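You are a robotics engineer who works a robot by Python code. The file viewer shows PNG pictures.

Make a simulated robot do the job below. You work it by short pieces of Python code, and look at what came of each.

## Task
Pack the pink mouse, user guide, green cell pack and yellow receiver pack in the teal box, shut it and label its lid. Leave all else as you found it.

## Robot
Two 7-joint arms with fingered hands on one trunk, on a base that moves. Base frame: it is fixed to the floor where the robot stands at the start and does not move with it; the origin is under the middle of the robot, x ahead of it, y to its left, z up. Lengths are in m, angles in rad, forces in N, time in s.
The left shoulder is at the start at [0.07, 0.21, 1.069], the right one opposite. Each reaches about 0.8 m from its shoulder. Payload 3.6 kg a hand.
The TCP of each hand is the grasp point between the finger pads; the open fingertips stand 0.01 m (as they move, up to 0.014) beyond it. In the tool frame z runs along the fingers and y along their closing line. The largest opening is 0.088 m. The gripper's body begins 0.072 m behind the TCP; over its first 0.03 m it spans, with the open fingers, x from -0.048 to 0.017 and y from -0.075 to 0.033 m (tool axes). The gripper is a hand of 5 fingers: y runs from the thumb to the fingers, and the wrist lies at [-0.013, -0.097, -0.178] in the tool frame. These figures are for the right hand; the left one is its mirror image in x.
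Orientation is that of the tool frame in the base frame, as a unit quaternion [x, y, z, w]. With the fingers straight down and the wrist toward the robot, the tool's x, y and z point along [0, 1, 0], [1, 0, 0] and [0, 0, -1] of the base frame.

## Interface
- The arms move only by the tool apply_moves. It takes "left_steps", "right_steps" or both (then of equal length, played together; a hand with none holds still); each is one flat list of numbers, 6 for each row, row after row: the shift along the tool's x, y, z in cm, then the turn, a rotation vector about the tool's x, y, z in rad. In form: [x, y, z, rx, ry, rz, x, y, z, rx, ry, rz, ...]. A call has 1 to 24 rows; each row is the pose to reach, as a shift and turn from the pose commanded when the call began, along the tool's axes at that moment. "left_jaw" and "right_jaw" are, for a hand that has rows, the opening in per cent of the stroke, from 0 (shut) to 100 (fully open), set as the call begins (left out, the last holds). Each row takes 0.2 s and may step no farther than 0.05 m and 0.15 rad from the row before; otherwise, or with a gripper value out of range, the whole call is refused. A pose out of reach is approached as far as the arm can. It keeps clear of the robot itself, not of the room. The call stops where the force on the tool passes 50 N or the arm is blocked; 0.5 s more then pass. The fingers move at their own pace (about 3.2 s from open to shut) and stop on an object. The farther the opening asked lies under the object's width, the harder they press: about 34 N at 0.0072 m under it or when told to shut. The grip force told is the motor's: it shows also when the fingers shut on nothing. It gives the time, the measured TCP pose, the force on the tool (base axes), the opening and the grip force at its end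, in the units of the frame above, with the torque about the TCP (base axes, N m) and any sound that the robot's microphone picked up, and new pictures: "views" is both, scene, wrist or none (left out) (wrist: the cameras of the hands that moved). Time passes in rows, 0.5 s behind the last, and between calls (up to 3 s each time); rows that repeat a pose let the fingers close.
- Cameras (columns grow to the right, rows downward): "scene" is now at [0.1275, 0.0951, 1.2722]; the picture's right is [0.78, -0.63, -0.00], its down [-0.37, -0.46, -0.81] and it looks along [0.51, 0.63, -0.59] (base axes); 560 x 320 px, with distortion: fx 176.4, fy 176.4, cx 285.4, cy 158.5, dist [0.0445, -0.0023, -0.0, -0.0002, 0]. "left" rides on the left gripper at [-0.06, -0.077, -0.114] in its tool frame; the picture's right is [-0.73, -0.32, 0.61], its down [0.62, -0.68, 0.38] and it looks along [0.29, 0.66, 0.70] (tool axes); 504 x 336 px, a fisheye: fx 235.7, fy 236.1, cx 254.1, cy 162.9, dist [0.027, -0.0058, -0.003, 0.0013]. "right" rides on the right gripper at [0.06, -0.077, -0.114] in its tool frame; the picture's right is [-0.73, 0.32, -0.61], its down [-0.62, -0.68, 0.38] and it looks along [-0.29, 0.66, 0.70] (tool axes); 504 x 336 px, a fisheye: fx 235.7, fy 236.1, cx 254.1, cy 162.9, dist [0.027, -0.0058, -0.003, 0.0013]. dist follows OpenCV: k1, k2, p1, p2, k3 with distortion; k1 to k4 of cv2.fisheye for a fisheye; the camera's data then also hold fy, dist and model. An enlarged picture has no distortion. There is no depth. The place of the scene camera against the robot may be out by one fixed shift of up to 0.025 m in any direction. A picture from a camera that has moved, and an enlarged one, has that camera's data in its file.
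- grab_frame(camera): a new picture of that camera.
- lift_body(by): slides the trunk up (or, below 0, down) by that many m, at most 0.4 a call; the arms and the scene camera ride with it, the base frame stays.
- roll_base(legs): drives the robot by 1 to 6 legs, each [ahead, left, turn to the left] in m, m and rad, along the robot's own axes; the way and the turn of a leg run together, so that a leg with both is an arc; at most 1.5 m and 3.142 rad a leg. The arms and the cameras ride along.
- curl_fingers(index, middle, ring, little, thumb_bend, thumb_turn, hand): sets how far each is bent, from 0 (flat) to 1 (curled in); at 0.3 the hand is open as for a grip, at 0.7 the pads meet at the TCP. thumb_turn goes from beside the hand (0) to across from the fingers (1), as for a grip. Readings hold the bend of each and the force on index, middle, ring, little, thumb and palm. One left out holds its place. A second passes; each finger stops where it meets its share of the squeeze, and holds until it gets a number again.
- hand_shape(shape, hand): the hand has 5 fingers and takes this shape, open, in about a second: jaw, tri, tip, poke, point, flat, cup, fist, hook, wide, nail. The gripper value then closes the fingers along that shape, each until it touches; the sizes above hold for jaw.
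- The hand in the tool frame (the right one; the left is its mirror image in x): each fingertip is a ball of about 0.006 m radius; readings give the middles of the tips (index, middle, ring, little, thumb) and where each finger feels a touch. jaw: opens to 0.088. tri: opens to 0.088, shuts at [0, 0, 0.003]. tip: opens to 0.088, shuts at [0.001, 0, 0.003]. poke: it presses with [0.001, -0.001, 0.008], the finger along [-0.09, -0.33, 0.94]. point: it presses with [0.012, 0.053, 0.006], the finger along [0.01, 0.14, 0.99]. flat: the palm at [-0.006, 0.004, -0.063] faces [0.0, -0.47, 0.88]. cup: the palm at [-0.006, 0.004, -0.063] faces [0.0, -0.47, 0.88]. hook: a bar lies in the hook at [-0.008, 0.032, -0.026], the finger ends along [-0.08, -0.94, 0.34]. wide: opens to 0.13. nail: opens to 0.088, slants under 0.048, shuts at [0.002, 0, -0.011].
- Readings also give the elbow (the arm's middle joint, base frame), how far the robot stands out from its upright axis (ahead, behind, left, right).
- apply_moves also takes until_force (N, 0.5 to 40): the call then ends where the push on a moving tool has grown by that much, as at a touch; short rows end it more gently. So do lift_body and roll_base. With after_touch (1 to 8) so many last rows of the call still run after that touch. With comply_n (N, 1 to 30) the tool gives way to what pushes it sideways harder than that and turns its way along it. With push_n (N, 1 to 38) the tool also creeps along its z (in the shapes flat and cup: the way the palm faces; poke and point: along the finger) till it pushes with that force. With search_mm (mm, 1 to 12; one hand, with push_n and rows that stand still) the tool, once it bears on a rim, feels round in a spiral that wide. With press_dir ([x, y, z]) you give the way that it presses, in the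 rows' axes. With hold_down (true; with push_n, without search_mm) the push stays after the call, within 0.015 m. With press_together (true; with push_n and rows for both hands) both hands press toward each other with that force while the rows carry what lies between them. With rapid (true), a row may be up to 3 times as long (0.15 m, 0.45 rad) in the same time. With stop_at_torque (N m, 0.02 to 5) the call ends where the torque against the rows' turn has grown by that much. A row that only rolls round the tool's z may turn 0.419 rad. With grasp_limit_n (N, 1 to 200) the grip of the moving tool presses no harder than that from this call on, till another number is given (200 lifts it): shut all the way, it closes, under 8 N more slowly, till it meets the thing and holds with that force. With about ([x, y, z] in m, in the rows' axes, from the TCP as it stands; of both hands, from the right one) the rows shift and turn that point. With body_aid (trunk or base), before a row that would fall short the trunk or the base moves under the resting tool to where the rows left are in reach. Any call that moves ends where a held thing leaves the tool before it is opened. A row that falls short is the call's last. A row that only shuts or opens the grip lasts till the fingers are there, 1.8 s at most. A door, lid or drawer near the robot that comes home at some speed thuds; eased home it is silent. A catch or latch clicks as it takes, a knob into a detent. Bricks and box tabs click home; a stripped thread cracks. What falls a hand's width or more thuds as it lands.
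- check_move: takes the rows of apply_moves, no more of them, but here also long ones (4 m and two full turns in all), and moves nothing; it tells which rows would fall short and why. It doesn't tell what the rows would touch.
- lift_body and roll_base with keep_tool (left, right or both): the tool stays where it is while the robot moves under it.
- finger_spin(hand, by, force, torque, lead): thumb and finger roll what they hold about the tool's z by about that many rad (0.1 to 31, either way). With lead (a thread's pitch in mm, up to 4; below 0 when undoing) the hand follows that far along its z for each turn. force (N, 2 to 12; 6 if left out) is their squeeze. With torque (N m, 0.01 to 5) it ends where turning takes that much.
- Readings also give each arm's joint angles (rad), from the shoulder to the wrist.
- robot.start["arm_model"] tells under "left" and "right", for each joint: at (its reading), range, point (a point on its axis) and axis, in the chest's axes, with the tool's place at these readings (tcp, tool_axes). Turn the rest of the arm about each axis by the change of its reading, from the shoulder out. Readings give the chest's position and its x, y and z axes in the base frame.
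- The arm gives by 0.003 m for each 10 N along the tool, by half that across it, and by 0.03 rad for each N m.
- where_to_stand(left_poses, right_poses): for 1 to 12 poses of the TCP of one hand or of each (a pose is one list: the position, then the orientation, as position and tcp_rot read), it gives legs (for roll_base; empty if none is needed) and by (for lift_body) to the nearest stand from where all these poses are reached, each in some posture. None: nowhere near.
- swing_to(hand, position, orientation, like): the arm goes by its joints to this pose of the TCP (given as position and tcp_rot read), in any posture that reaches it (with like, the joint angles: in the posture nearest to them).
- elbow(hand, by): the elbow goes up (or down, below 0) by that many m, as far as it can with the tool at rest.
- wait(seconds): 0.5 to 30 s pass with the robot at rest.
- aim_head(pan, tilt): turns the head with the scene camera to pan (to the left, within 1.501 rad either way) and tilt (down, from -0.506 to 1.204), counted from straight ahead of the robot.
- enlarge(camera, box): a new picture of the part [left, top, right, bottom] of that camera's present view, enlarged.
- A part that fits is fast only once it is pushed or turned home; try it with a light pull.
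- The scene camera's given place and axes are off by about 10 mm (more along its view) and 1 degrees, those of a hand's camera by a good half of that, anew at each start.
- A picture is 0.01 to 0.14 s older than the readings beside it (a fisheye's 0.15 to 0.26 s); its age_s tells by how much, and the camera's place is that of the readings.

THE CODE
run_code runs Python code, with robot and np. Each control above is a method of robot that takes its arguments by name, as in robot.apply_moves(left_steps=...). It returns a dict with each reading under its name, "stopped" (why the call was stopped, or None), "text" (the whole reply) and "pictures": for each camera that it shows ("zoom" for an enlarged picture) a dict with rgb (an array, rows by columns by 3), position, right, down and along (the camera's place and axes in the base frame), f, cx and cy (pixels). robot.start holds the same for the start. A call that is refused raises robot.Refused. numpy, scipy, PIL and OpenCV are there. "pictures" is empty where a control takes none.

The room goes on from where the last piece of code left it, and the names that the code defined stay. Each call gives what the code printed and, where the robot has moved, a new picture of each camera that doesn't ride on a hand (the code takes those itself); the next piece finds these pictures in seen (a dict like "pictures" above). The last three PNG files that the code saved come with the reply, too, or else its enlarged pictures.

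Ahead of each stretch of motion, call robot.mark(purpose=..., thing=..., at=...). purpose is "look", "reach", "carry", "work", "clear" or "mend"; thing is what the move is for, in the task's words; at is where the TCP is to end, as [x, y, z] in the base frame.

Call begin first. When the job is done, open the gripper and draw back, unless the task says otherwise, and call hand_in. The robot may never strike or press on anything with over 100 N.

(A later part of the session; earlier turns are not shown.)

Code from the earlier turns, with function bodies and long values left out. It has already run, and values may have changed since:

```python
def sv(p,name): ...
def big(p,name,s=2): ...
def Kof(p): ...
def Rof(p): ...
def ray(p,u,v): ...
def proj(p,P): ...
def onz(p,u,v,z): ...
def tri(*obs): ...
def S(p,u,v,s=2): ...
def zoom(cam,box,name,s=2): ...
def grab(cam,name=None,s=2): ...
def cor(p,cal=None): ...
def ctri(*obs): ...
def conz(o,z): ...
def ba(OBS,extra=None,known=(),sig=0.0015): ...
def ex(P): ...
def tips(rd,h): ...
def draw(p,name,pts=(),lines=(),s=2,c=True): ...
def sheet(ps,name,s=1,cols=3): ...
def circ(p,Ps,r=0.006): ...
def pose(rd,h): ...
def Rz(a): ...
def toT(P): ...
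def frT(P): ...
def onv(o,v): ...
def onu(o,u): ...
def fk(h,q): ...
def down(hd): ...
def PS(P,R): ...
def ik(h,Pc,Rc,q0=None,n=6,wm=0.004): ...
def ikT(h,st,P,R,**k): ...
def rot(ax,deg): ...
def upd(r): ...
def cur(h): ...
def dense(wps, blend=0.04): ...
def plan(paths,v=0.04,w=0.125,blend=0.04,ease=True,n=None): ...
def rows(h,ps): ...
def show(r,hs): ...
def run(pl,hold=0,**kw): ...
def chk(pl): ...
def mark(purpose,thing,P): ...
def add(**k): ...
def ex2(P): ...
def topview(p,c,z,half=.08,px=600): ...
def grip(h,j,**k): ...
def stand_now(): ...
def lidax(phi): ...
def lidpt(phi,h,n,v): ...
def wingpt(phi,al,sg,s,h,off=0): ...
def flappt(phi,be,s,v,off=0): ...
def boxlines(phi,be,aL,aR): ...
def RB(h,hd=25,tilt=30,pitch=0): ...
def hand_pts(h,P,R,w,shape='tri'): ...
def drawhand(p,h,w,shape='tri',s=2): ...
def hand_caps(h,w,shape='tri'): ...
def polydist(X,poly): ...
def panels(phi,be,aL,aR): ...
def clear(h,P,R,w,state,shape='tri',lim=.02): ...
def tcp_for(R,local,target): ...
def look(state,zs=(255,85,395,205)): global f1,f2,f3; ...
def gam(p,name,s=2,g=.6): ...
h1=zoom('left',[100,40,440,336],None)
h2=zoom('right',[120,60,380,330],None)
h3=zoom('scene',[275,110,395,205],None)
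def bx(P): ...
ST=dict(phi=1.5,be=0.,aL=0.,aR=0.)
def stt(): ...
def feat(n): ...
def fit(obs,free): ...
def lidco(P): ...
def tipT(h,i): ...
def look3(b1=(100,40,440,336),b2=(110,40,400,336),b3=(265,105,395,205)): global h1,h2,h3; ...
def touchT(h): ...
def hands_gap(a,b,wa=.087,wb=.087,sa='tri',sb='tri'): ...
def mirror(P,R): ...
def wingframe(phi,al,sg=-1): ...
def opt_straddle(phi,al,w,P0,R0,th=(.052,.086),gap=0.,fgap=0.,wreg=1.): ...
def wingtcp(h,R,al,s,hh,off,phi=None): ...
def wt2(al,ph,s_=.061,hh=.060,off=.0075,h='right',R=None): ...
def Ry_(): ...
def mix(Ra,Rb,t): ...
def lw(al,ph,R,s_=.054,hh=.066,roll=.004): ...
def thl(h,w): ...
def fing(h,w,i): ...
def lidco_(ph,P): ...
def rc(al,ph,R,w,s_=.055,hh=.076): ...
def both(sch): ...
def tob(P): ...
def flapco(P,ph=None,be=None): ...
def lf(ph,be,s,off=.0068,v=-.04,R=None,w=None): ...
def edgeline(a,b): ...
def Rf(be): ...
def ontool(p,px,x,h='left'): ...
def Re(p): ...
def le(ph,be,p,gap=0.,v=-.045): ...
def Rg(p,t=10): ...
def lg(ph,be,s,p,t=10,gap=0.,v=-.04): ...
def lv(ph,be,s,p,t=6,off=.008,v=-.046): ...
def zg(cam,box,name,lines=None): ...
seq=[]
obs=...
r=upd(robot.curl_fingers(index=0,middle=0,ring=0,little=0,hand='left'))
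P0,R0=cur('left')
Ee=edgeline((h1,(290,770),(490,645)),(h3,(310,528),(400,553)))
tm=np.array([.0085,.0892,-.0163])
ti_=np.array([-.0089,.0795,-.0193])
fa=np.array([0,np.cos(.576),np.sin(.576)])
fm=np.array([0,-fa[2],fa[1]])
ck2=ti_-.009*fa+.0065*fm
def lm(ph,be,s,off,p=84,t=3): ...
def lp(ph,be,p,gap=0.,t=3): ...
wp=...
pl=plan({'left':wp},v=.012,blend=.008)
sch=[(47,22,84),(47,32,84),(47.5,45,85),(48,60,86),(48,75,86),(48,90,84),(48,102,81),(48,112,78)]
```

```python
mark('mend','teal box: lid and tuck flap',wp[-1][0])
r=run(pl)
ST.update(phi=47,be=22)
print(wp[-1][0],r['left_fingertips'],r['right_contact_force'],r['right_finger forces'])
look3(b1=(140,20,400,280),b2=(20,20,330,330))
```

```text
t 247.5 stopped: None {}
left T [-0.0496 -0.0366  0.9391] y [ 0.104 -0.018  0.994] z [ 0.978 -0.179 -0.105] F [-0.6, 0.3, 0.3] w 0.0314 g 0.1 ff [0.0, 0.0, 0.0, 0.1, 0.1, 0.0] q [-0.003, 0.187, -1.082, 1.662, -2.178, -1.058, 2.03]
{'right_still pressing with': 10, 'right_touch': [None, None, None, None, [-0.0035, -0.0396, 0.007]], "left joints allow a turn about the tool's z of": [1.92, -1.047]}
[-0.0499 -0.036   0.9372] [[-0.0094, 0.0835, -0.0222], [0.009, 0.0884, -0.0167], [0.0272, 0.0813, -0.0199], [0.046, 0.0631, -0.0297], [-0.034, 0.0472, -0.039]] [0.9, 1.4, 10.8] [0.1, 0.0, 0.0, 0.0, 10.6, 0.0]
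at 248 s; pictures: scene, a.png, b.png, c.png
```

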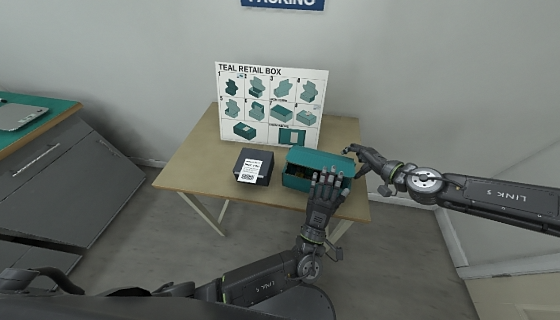

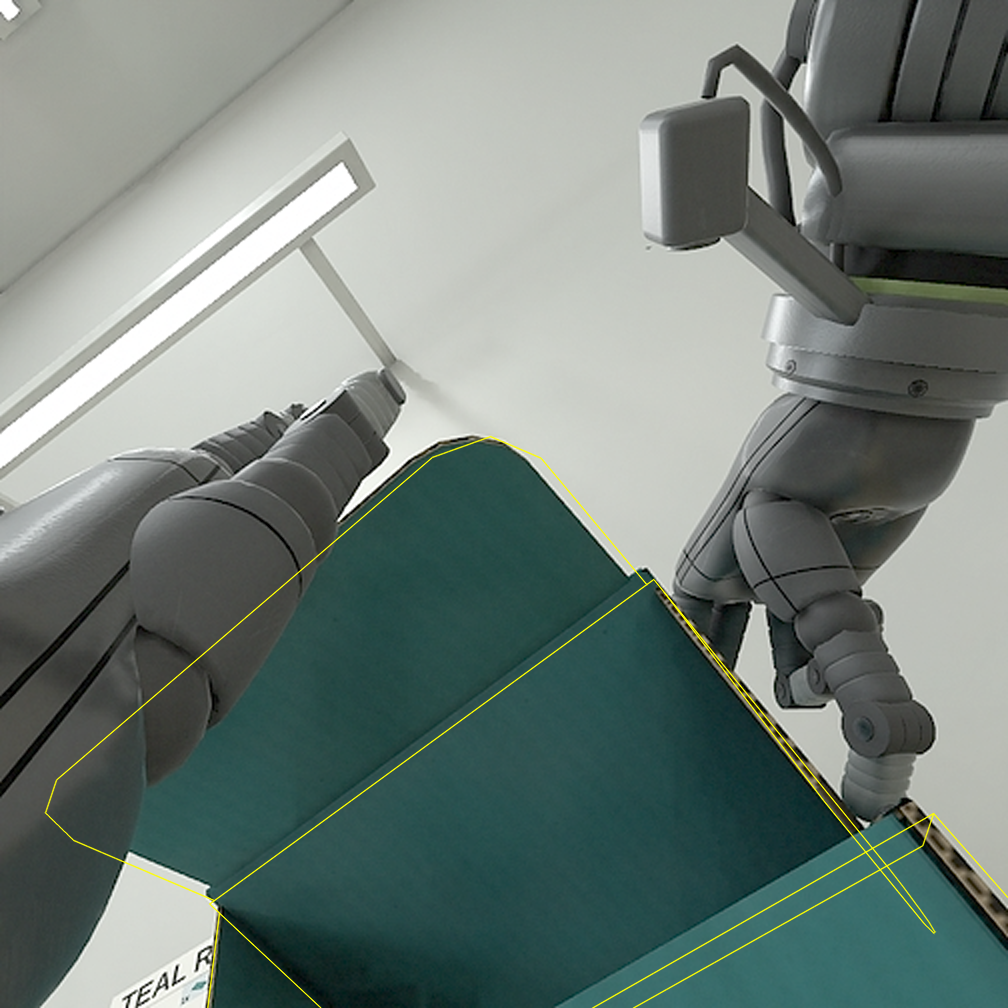

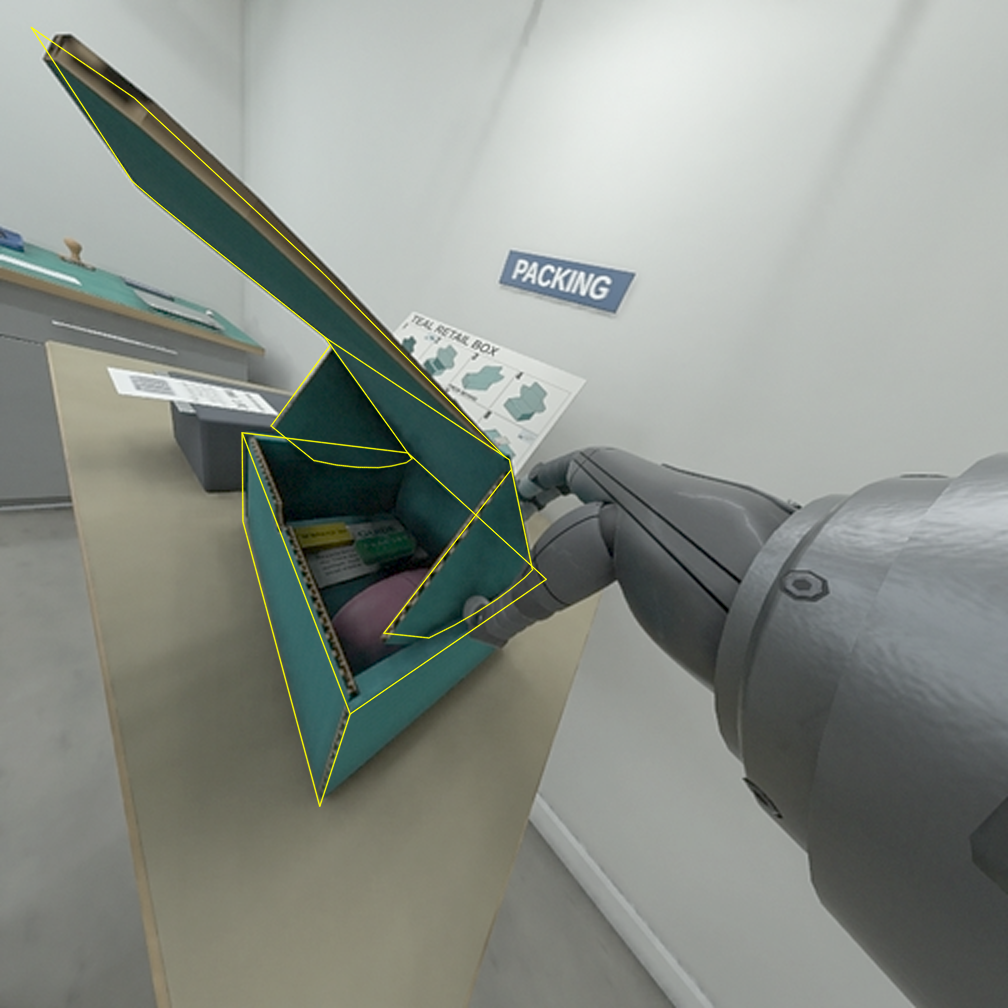

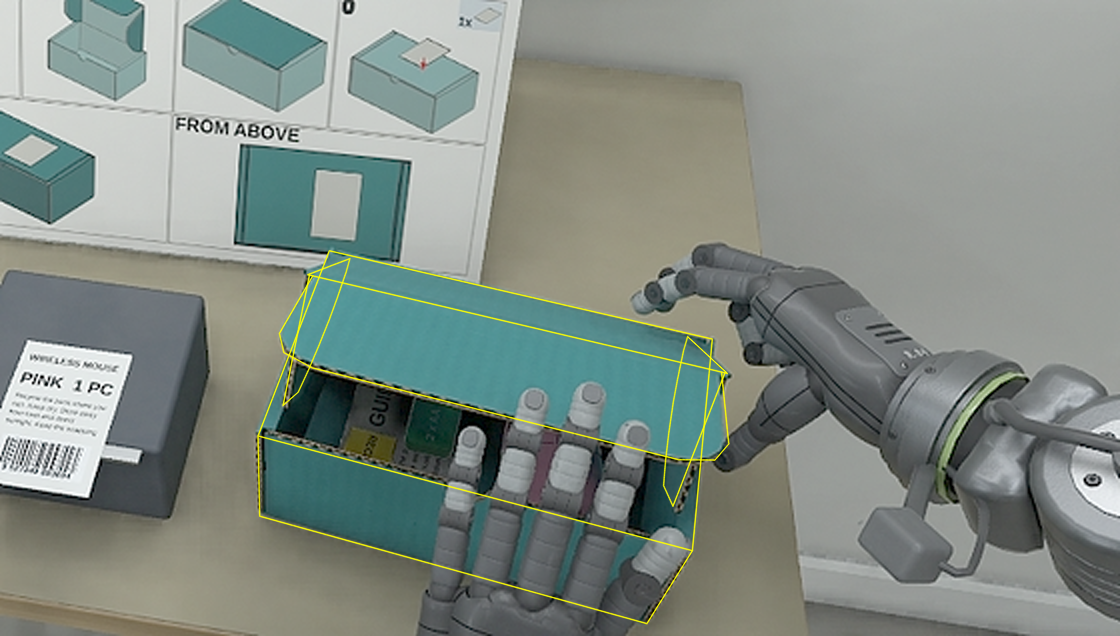

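```python
ti_=np.array([-.0094,.0835,-.0222]);ck2=np.array([-.009,tm[1],tm[2]])-.018*fa+.0068*fm
sch=[(46.5,23,84),(45.5,32,84),(46,45,85),(47,60,86)]
wp=[lp(*a) for a in sch];pl=plan({'left':wp},v=.005,blend=.003)
mark('work','teal box: tuck flap',wp[-1][0])
r=run(pl,until_force=7)
ST.update(phi=47,be=60)
print(wp[-1][0],{k:flapco(t) for k,t in touchT('left').items()},r['left_fingertips'],r['right_contact_force'],r['right_finger forces'])
look3(b1=(140,20,400,280),b2=(20,20,330,330))
```

```text
t 251.2 stopped: None {}
left T [-0.0398 -0.0378  0.875 ] y [ 0.056 -0.006  0.998] z [ 0.98  -0.191 -0.056] F [-3.2, 0.3, 1.2] w 0.031 g 1.2 ff [0.0, 2.8, 0.1, 0.0, 0.0, 0.1] q [0.084, 0.127, -1.138, 1.314, -2.248, -1.262, 2.255]
{'left_touch': [None, [0.0083, 0.0751, -0.0241], None, None, None], 'right_still pressing with': 10, 'right_touch': [None, None, None, None, [-0.005, -0.0386, 0.0074]], "left joints allow a turn about the tool's z of": [2.094, -0.698]}
[-0.0391 -0.038   0.8773] {1: array([ 0.0813, -0.0322,  0.0043])} [[-0.0112, 0.0852, -0.0251], [0.0089, 0.0883, -0.0166], [0.0277, 0.0858, -0.0261], [0.046, 0.0631, -0.0297], [-0.034, 0.0472, -0.039]] [0.9, 1.1, 9.9] [0.0, 0.1, 0.0, 0.1, 10.9, 0.0]
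at 251 s; pictures: scene, a.png, b.png, c.png
```

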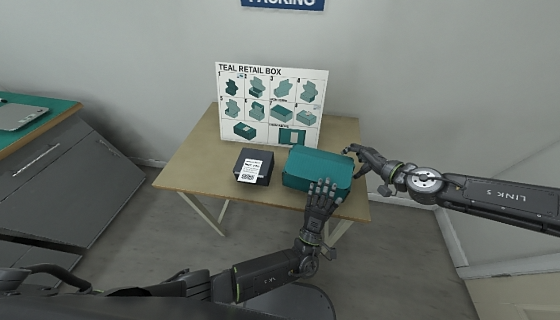

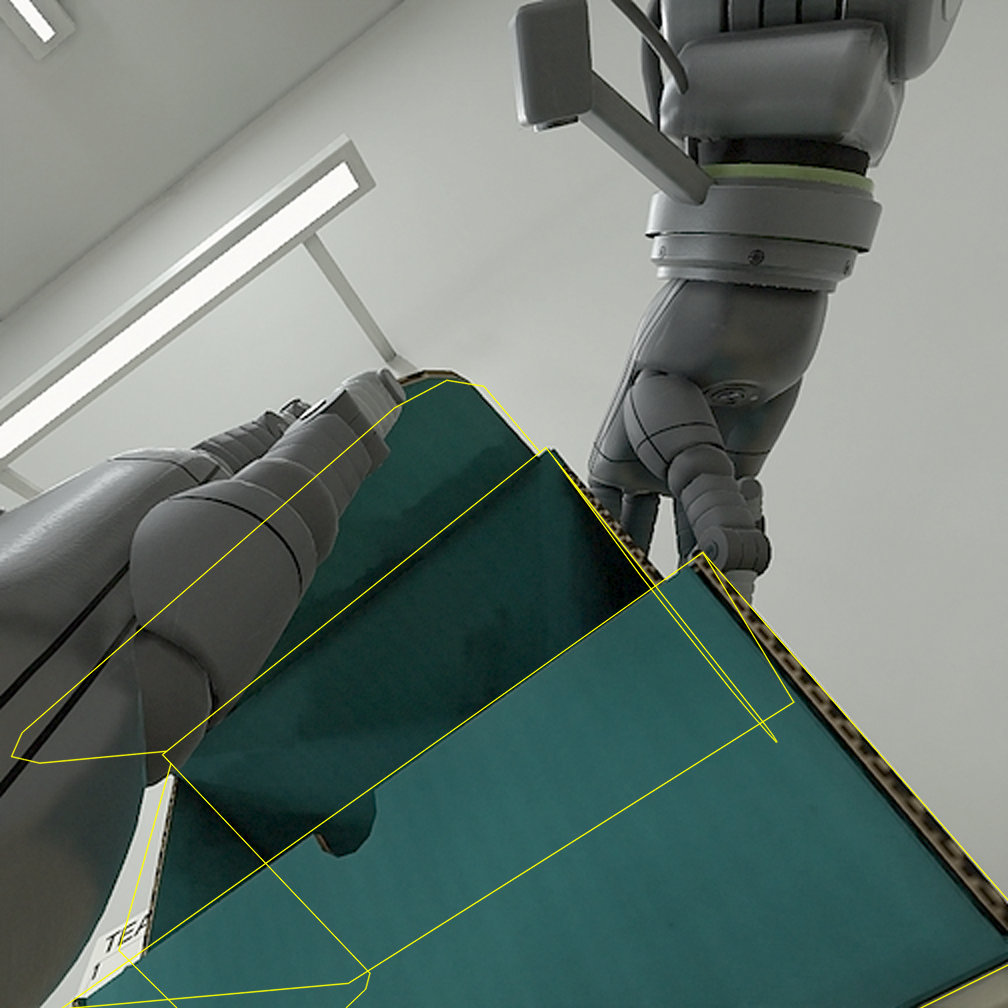

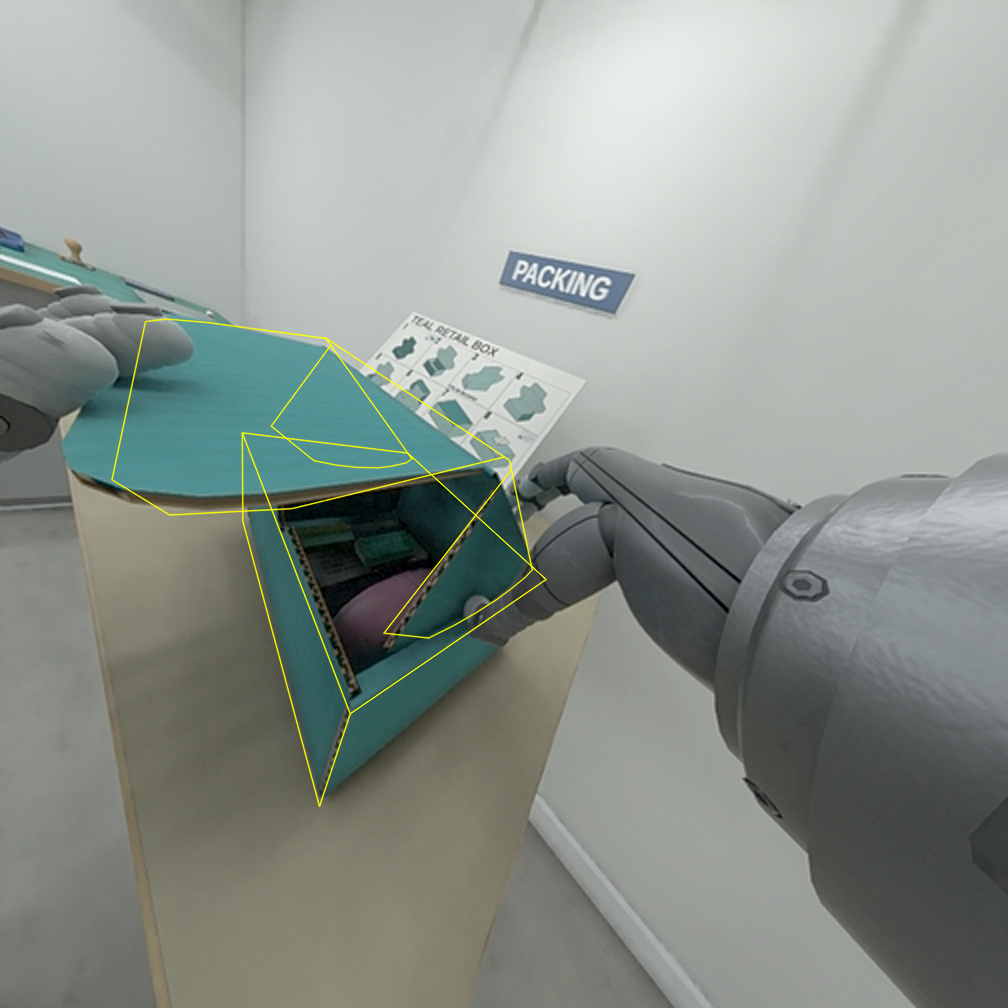

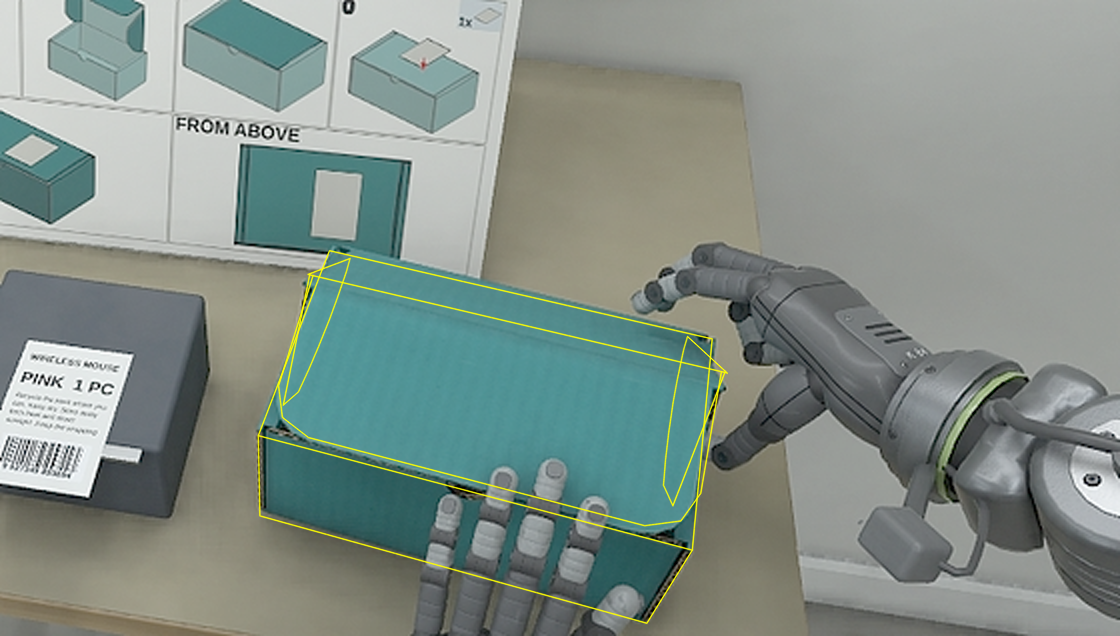

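```python
ck2=np.array([-.009,.0751,-.0225]);tm=np.array(r['left_fingertips'][1]);ti_=np.array(r['left_fingertips'][0])
sch=[(48.5,65,86),(47.5,80,86),(47,95,83)]
wp=[lp(*a) for a in sch];pl=plan({'left':wp},v=.005,blend=.003);chk(pl)
mark('work','teal box: tuck flap',wp[-1][0])
r=run(pl,until_force=5)
ST.update(phi=47,be=95)
print(wp[-1][0],{k:flapco(t) for k,t in touchT('left').items()},r['left_fingertips'],r['right_contact_force'],r['right_finger forces'])
look3(b1=(140,20,400,280),b2=(20,20,330,330))
```

```text
10 rows: every row is in reach
left fingertips at the last pose, as now bent (base frame): [[0.639, 0.08, 0.924], [0.647, 0.101, 0.927], [0.634, 0.118, 0.925], [0.625, 0.136, 0.902], [0.623, 0.055, 0.888]]
t 253.9 stopped: None {}
left T [-0.0213 -0.0397  0.8382] y [ 0.128 -0.021  0.992] z [ 0.974 -0.187 -0.129] F [-2.2, -1.8, 0.7] w 0.0321 g 1.1 ff [0.5, 2.2, 0.0, 0.0, 0.0, 0.1] q [0.126, 0.07, -1.133, 1.14, -2.208, -1.269, 2.33]
{'left_touch': [[-0.0085, 0.0693, -0.0287], [0.0086, 0.0729, -0.0269], None, None, None], 'right_still pressing with': 10, 'right_touch': [None, None, None, None, [-0.0032, -0.04, 0.0064]], "left joints allow a turn about the tool's z of": [2.094, -0.524]}
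[-0.0198 -0.0408  0.8361] {0: array([ 0.085 , -0.0485,  0.0109]), 1: array([ 0.0806, -0.0315,  0.0104])} [[-0.0104, 0.0862, -0.0271], [0.0088, 0.0902, -0.0188], [0.0282, 0.0856, -0.0238], [0.046, 0.0631, -0.0297], [-0.0337, 0.0479, -0.0392]] [1.8, 0.7, 10.5] [0.0, 0.0, 0.1, 0.0, 10.3, 0.0]
at 254 s; pictures: scene, a.png, b.png, c.png
```

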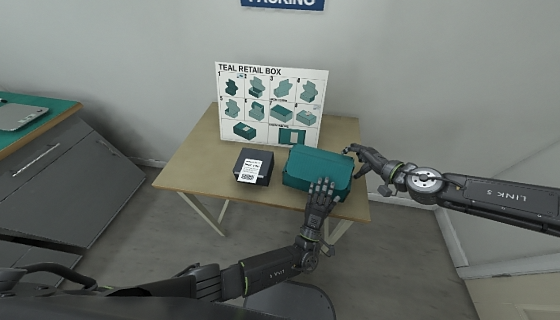

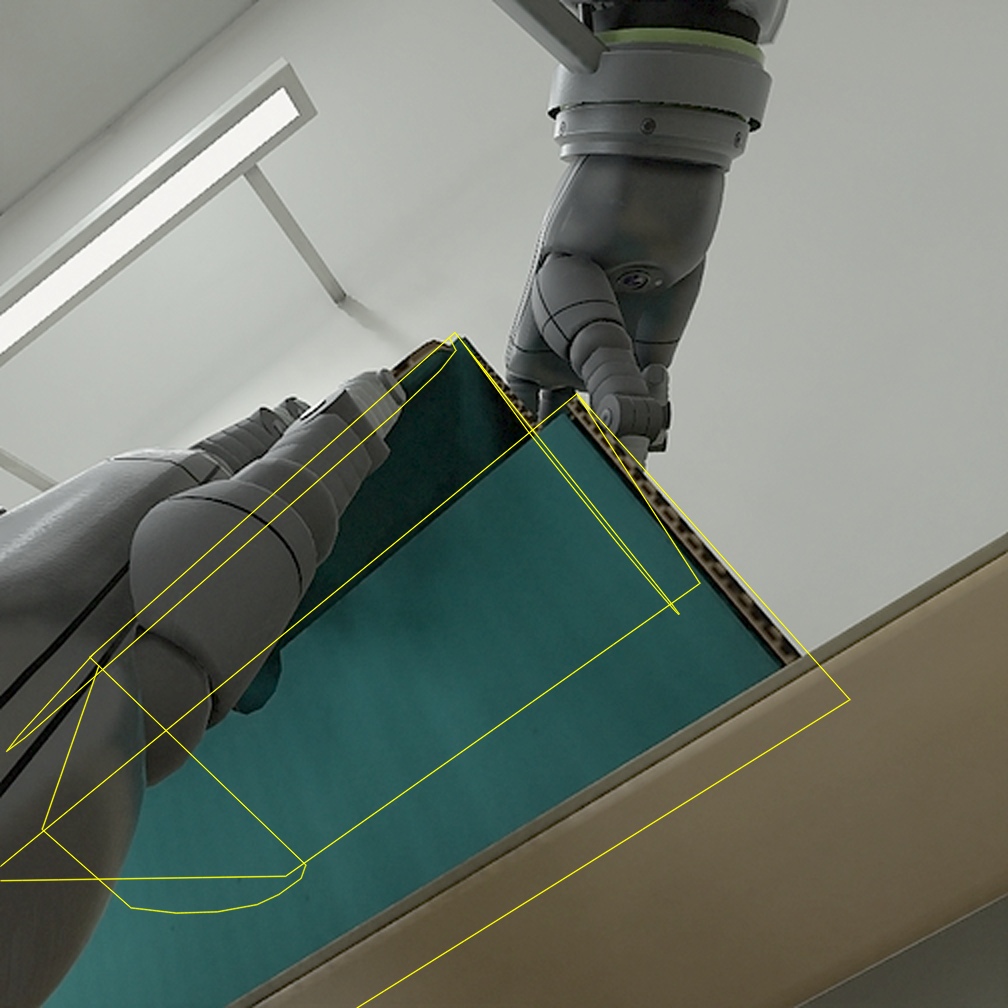

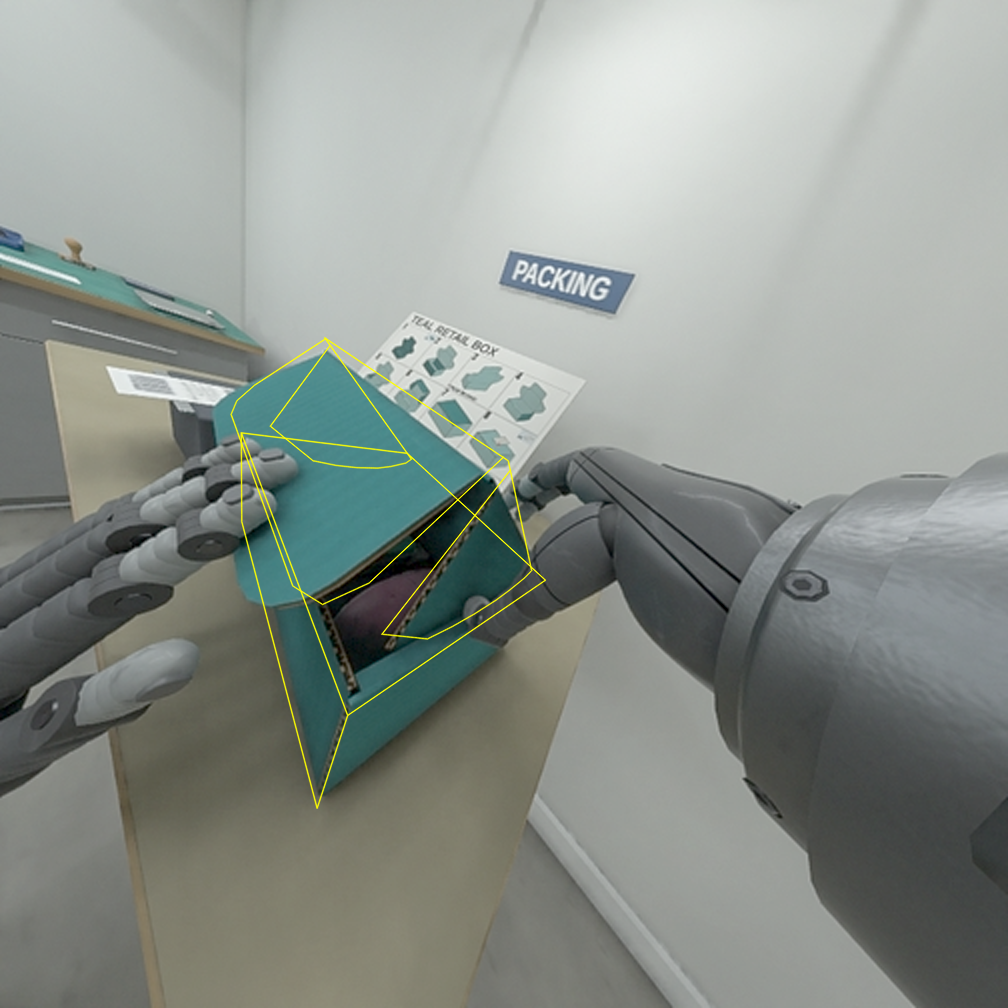

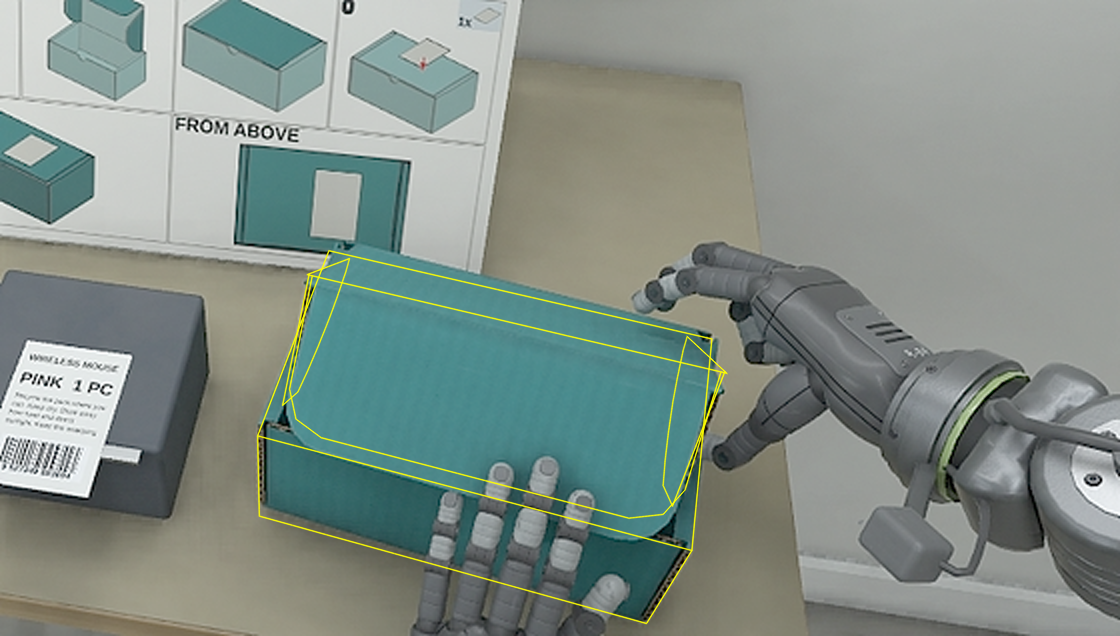

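```python
ST.update(phi=51,be=84)
obs=[('FRB',S(h3,642,623)),('FLB',S(h3,267,508)),('FRT',S(h3,689,547)),('FLT',S(h3,264,425)),('CR',S(h1,463,337)),('CR',S(h2,498,478)),('CL',S(h3,308,276)),('CR',S(h3,722,391)),('FRT',S(h1,575,400)),('front',S(h2,326,610)),('front',S(h2,355,688)),('front',S(h1,330,600)),('front',S(h1,560,404)),('tip',S(h3,350,459)),('tip',S(h3,420,480)),('tip',S(h2,236,565)),('tip',S(h2,216,432))]
fit(obs,['u','v','yaw','phi','be'])
print({k:(flapco(t),tob(t)) for k,t in touchT('left').items()})
P0,R0=cur('left');print([tob(P0+R0@np.array(a)).round(4) for a in r['left_fingertips']])
z3=zg('right',(60,150,230,310),'c.png',lines=boxlines(*stt()));z1=zg('scene',(280,140,320,180),'a.png')
```

```text
{'u': -0.0078, 'v': -0.0107, 'yaw': -9.3949, 'pitch': 0.0, 'phi': 50.7571, 'be': 83.174, 'aL': 87, 'aR': 90.7006} [('FRB', 2.6), ('FLB', 3.0), ('FRT', 1.1), ('FLT', 1.4), ('CR', 1.6), ('CR', 1.0), ('CL', 2.6), ('CR', 1.3), ('FRT', 1.0), ('front', 1.7), ('front', 1.5), ('front', 1.9), ('front', 2.1), ('tip', 0.4), ('tip', 0.8), ('tip', 0.1), ('tip', 0.3)]
{0: (array([ 0.0796, -0.0492,  0.0017]), array([-0.0274, -0.0492,  0.9107])), 1: (array([ 0.0754, -0.0321,  0.0022]), array([-0.0247, -0.0321,  0.9139]))}
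[array([-0.0237, -0.0511,  0.9272]), array([-0.0145, -0.0321,  0.93  ]), array([-0.0195, -0.0126,  0.926 ]), array([-0.0278,  0.0054,  0.9044]), array([-0.0412, -0.0741,  0.8909])]
at 254 s; pictures: c.png, a.png
```

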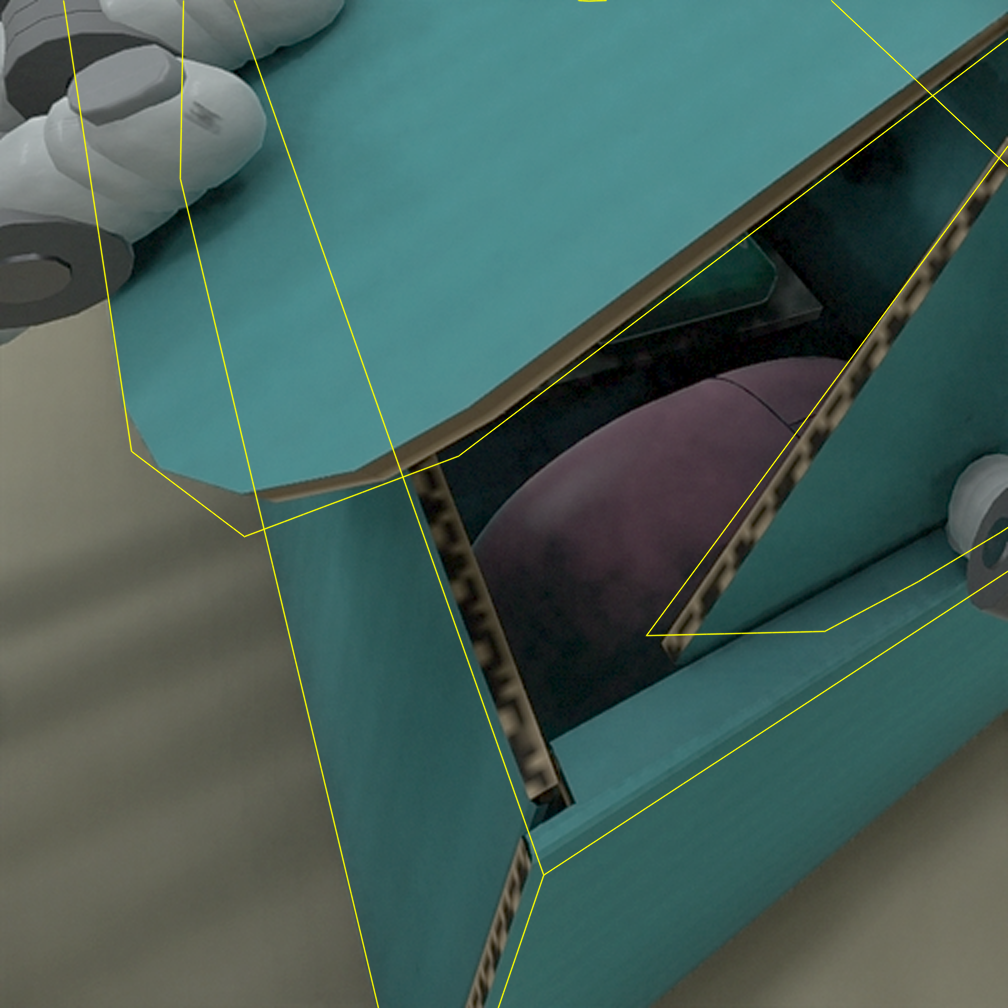

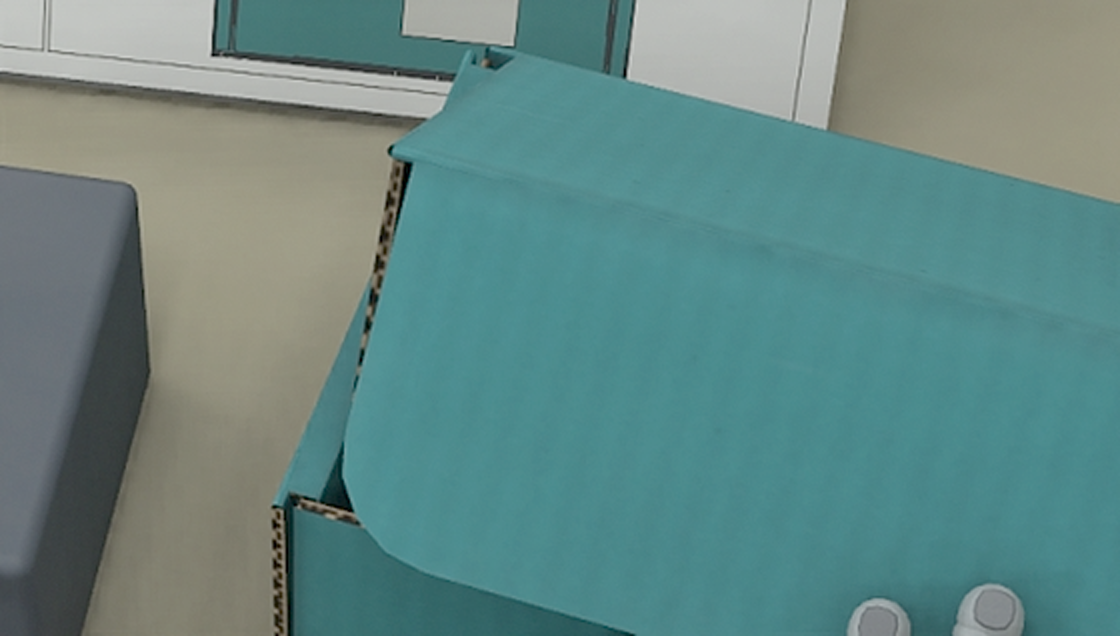

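```python
tm=np.array(r['left_fingertips'][1]);s0,v0,o0=flapco(P0+R0@tm);print(s0,v0,o0)
def lm(ph,be,s,off,p=84,t=3): R=Rg(p,t);return tcp_for(R,tm,flappt(ph,be,s,v0,off)),R
wp=[lm(50,93,s0-.001,.0065,81),lm(49.5,103,s0-.002,.0065,77),lm(49.5,113,s0-.003,.0065,74)]
pl=plan({'left':wp},v=.005,blend=.003);chk(pl)
mark('work','teal box: tuck flap',wp[-1][0])
r=run(pl,until_force=4)
ST.update(phi=49.5,be=113)
print(wp[-1][0],{k:flapco(t) for k,t in touchT('left').items()},r['left_fingertips'],r['right_contact_force'],r['right_finger forces'])
look3(b1=(140,20,400,280),b2=(60,130,260,330))
```

```text
0.05679271650883355 -0.03209592958350258 0.006712251286615737
5 rows: every row is in reach
left fingertips at the last pose, as now bent (base frame): [[0.661, 0.085, 0.914], [0.669, 0.104, 0.916], [0.66, 0.122, 0.913], [0.647, 0.139, 0.892], [0.641, 0.058, 0.881]]
t 255.6 stopped: None {}
left T [-0.0095 -0.0424  0.8253] y [ 0.269 -0.041  0.962] z [ 0.939 -0.209 -0.271] F [-2.2, -0.3, 1.3] w 0.0303 g 1.0 ff [0.1, 1.2, 1.4, 0.0, 0.1, 0.0] q [0.11, 0.098, -1.101, 1.232, -2.105, -1.105, 2.278]
{'left_touch': [None, [0.009, 0.0897, -0.0133], [0.0278, 0.082, -0.0141], None, None], 'right_still pressing with': 10, 'right_touch': [None, None, None, None, [-0.0038, -0.0397, 0.007]], "left joints allow a turn about the tool's z of": [2.094, -0.698]}
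[-0.0105 -0.0419  0.8257] {1: array([ 0.0543, -0.0322,  0.0002]), 2: array([ 0.062 , -0.0134, -0.0002])} [[-0.0098, 0.0796, -0.0191], [0.009, 0.0904, -0.0183], [0.0268, 0.0804, -0.0194], [0.046, 0.0631, -0.0297], [-0.0337, 0.0479, -0.0392]] [1.6, -0.8, 10.6] [0.0, 0.0, 0.0, 0.0, 10.8, 0.0]
at 256 s; pictures: scene, a.png, b.png, c.png
```

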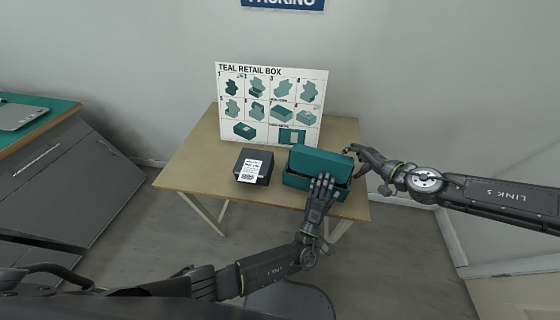

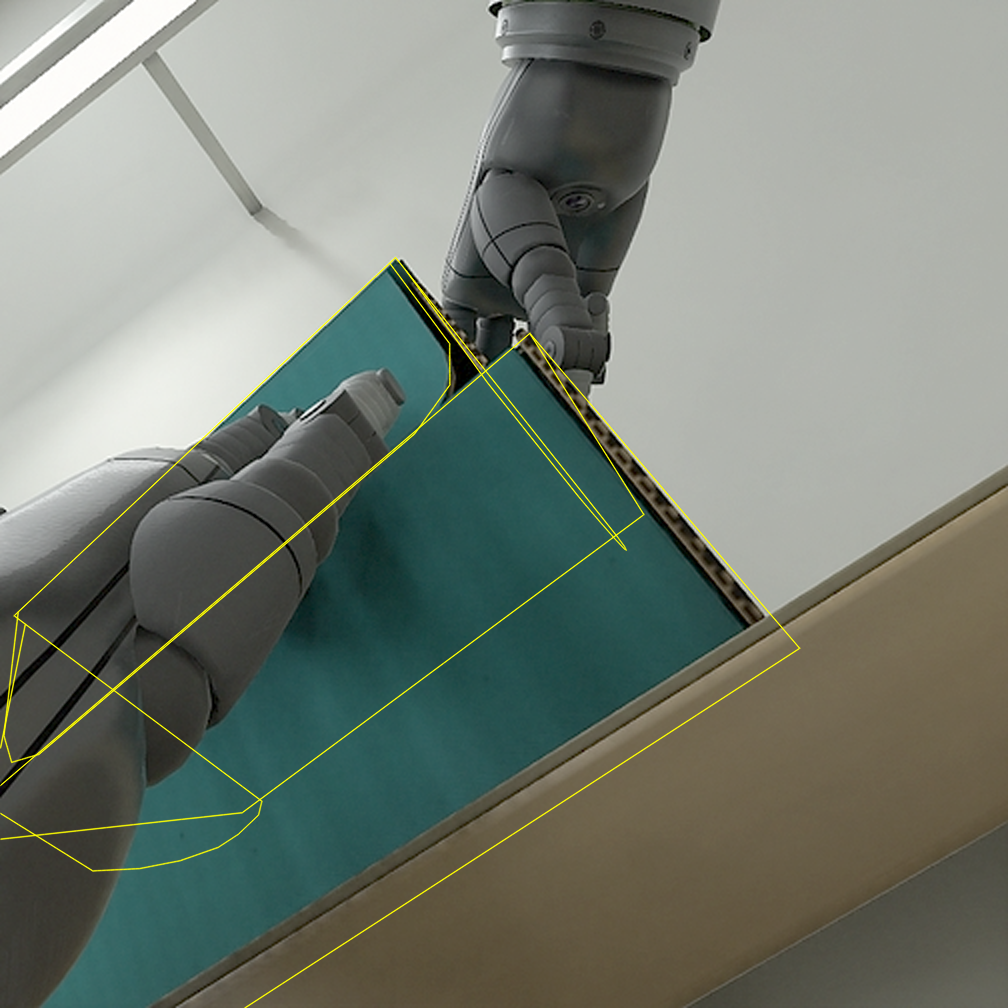

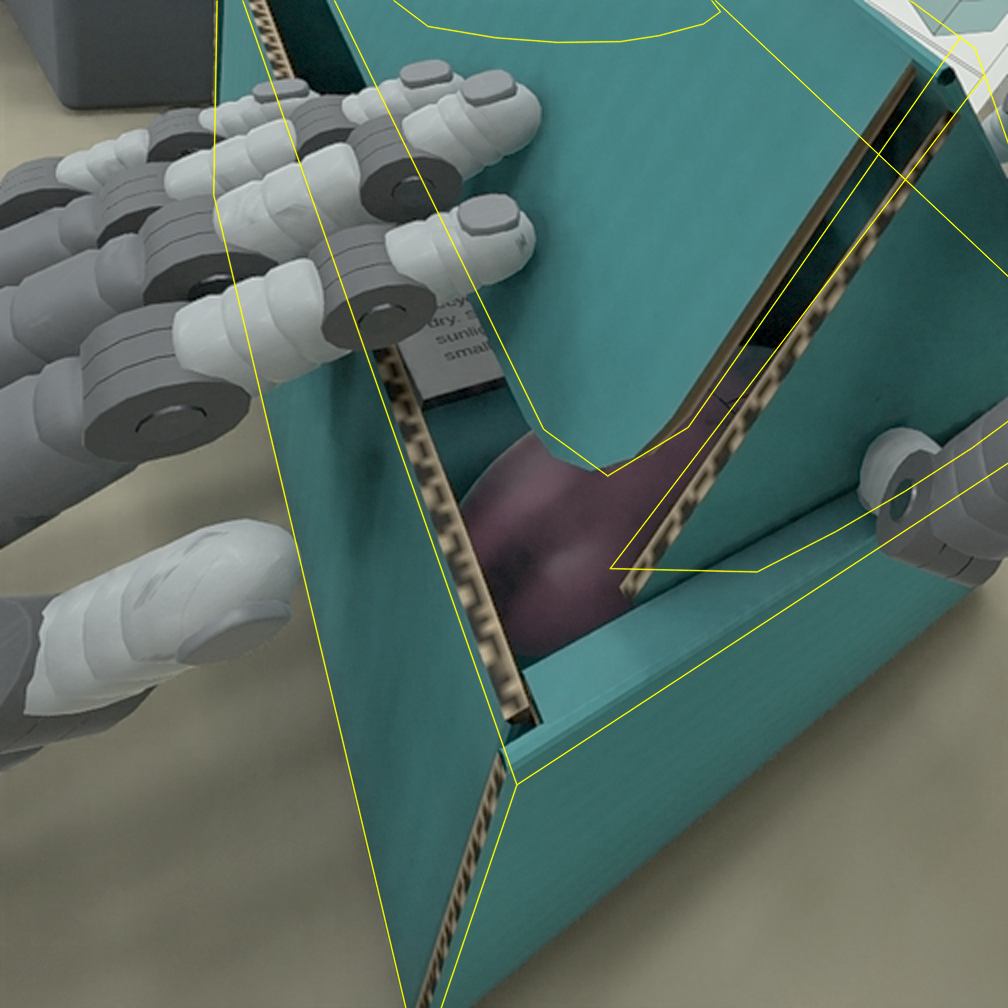

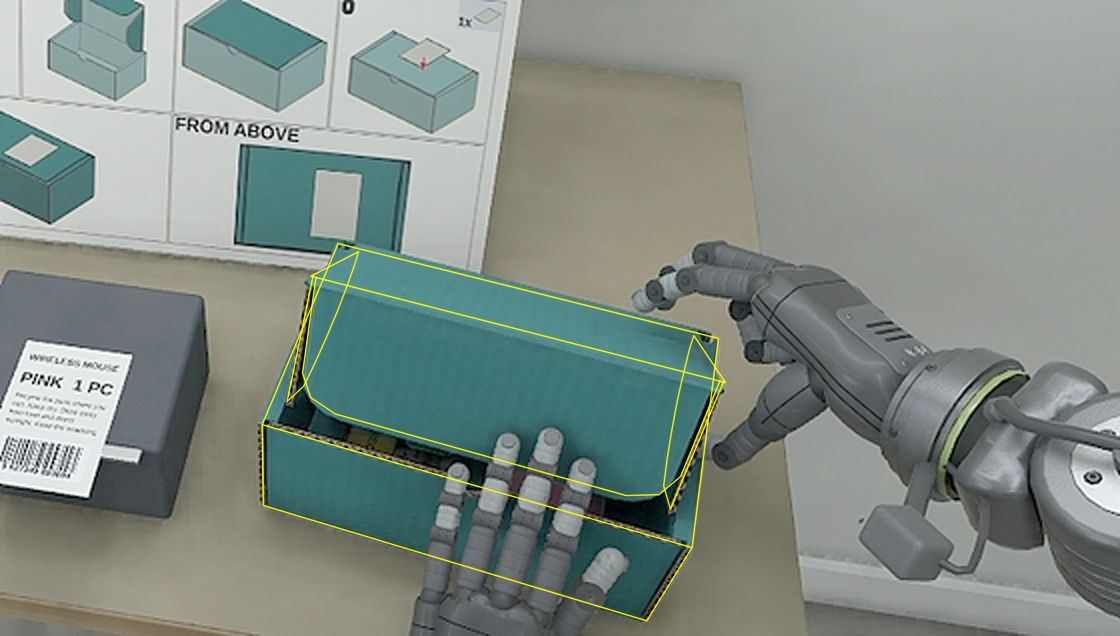

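```python
Pr,Rr=cur('right')
for y in (.0375,.02,.008):
    t=tob(Pr+Rr@np.array([.007,y,.003]));t2=tob(Pr+Rr@np.array([-.007,y,.003]));print(y,t.round(4),t2.round(4),np.degrees(np.arctan2(.131-t[0],t[2]-.883)+np.arcsin(.0073/np.hypot(.131-t[0],t[2]-.883))))
mark('work','teal box: lid',Pr)
r=upd(robot.curl_fingers(index=.66,middle=.66,hand='right'));show(r,['left','right'])
ST.update(phi=62,be=113)
print({k:tob(t) for k,t in touchT('right').items()},r['right_fingertips'])
look3(b1=(140,20,400,280),b2=(60,130,260,330))
```

```text
0.0375 [ 0.1049 -0.0633  0.9282] [ 0.1141 -0.0729  0.9237] 37.9893738931517
0.02 [ 0.0919 -0.0718  0.9201] [ 0.1011 -0.0814  0.9156] 54.21317383300552
0.008 [ 0.083  -0.0776  0.9146] [ 0.0922 -0.0872  0.91  ] 63.917786800714204
t 257.1 stopped: None {}
left T [-0.0092 -0.0415  0.8252] y [ 0.271 -0.039  0.962] z [ 0.939 -0.208 -0.273] F [-2.7, 0.7, -2.1] w 0.0304 g 1.3 ff [0.2, 2.2, 0.6, 0.0, 0.1, 0.1] q [0.108, 0.098, -1.103, 1.23, -2.105, -1.107, 2.279]
right T [ 0.0594 -0.0966  0.911 ] y [0.807 0.355 0.472] z [ 0.254  0.514 -0.82 ] F [2.2, 2.0, 7.5] w 0.0395 g 4.7 ff [2.3, 5.5, 0.0, 0.1, 2.1, 0.0] q [1.295, 1.014, -1.946, 1.932, -0.737, -0.309, 2.403]
{'left_mean force': [-3.13, 0.04, -0.01], 'left_touch': [None, [0.0104, 0.0923, -0.0151], [0.0268, 0.0823, -0.0147], None, None], 'right_mean force': [1.23, -0.76, 8.01], 'right_touch': [[0.0067, 0.0157, 0.0069], [-0.007, 0.0173, 0.0105], None, None, [0.0013, -0.0321, 0.0065]]}
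{0: array([ 0.0895, -0.0685,  0.9149]), 1: array([ 0.1003, -0.0751,  0.9083]), 4: array([ 0.0577, -0.0954,  0.8909])} [[0.0081, 0.0202, 0.006], [-0.0106, 0.018, 0.0051], [-0.0217, -0.0057, -0.0468], [-0.0303, -0.0068, -0.0521], [0.0013, -0.0334, 0.0014]]
at 257 s; pictures: scene, a.png, b.png, c.png
```

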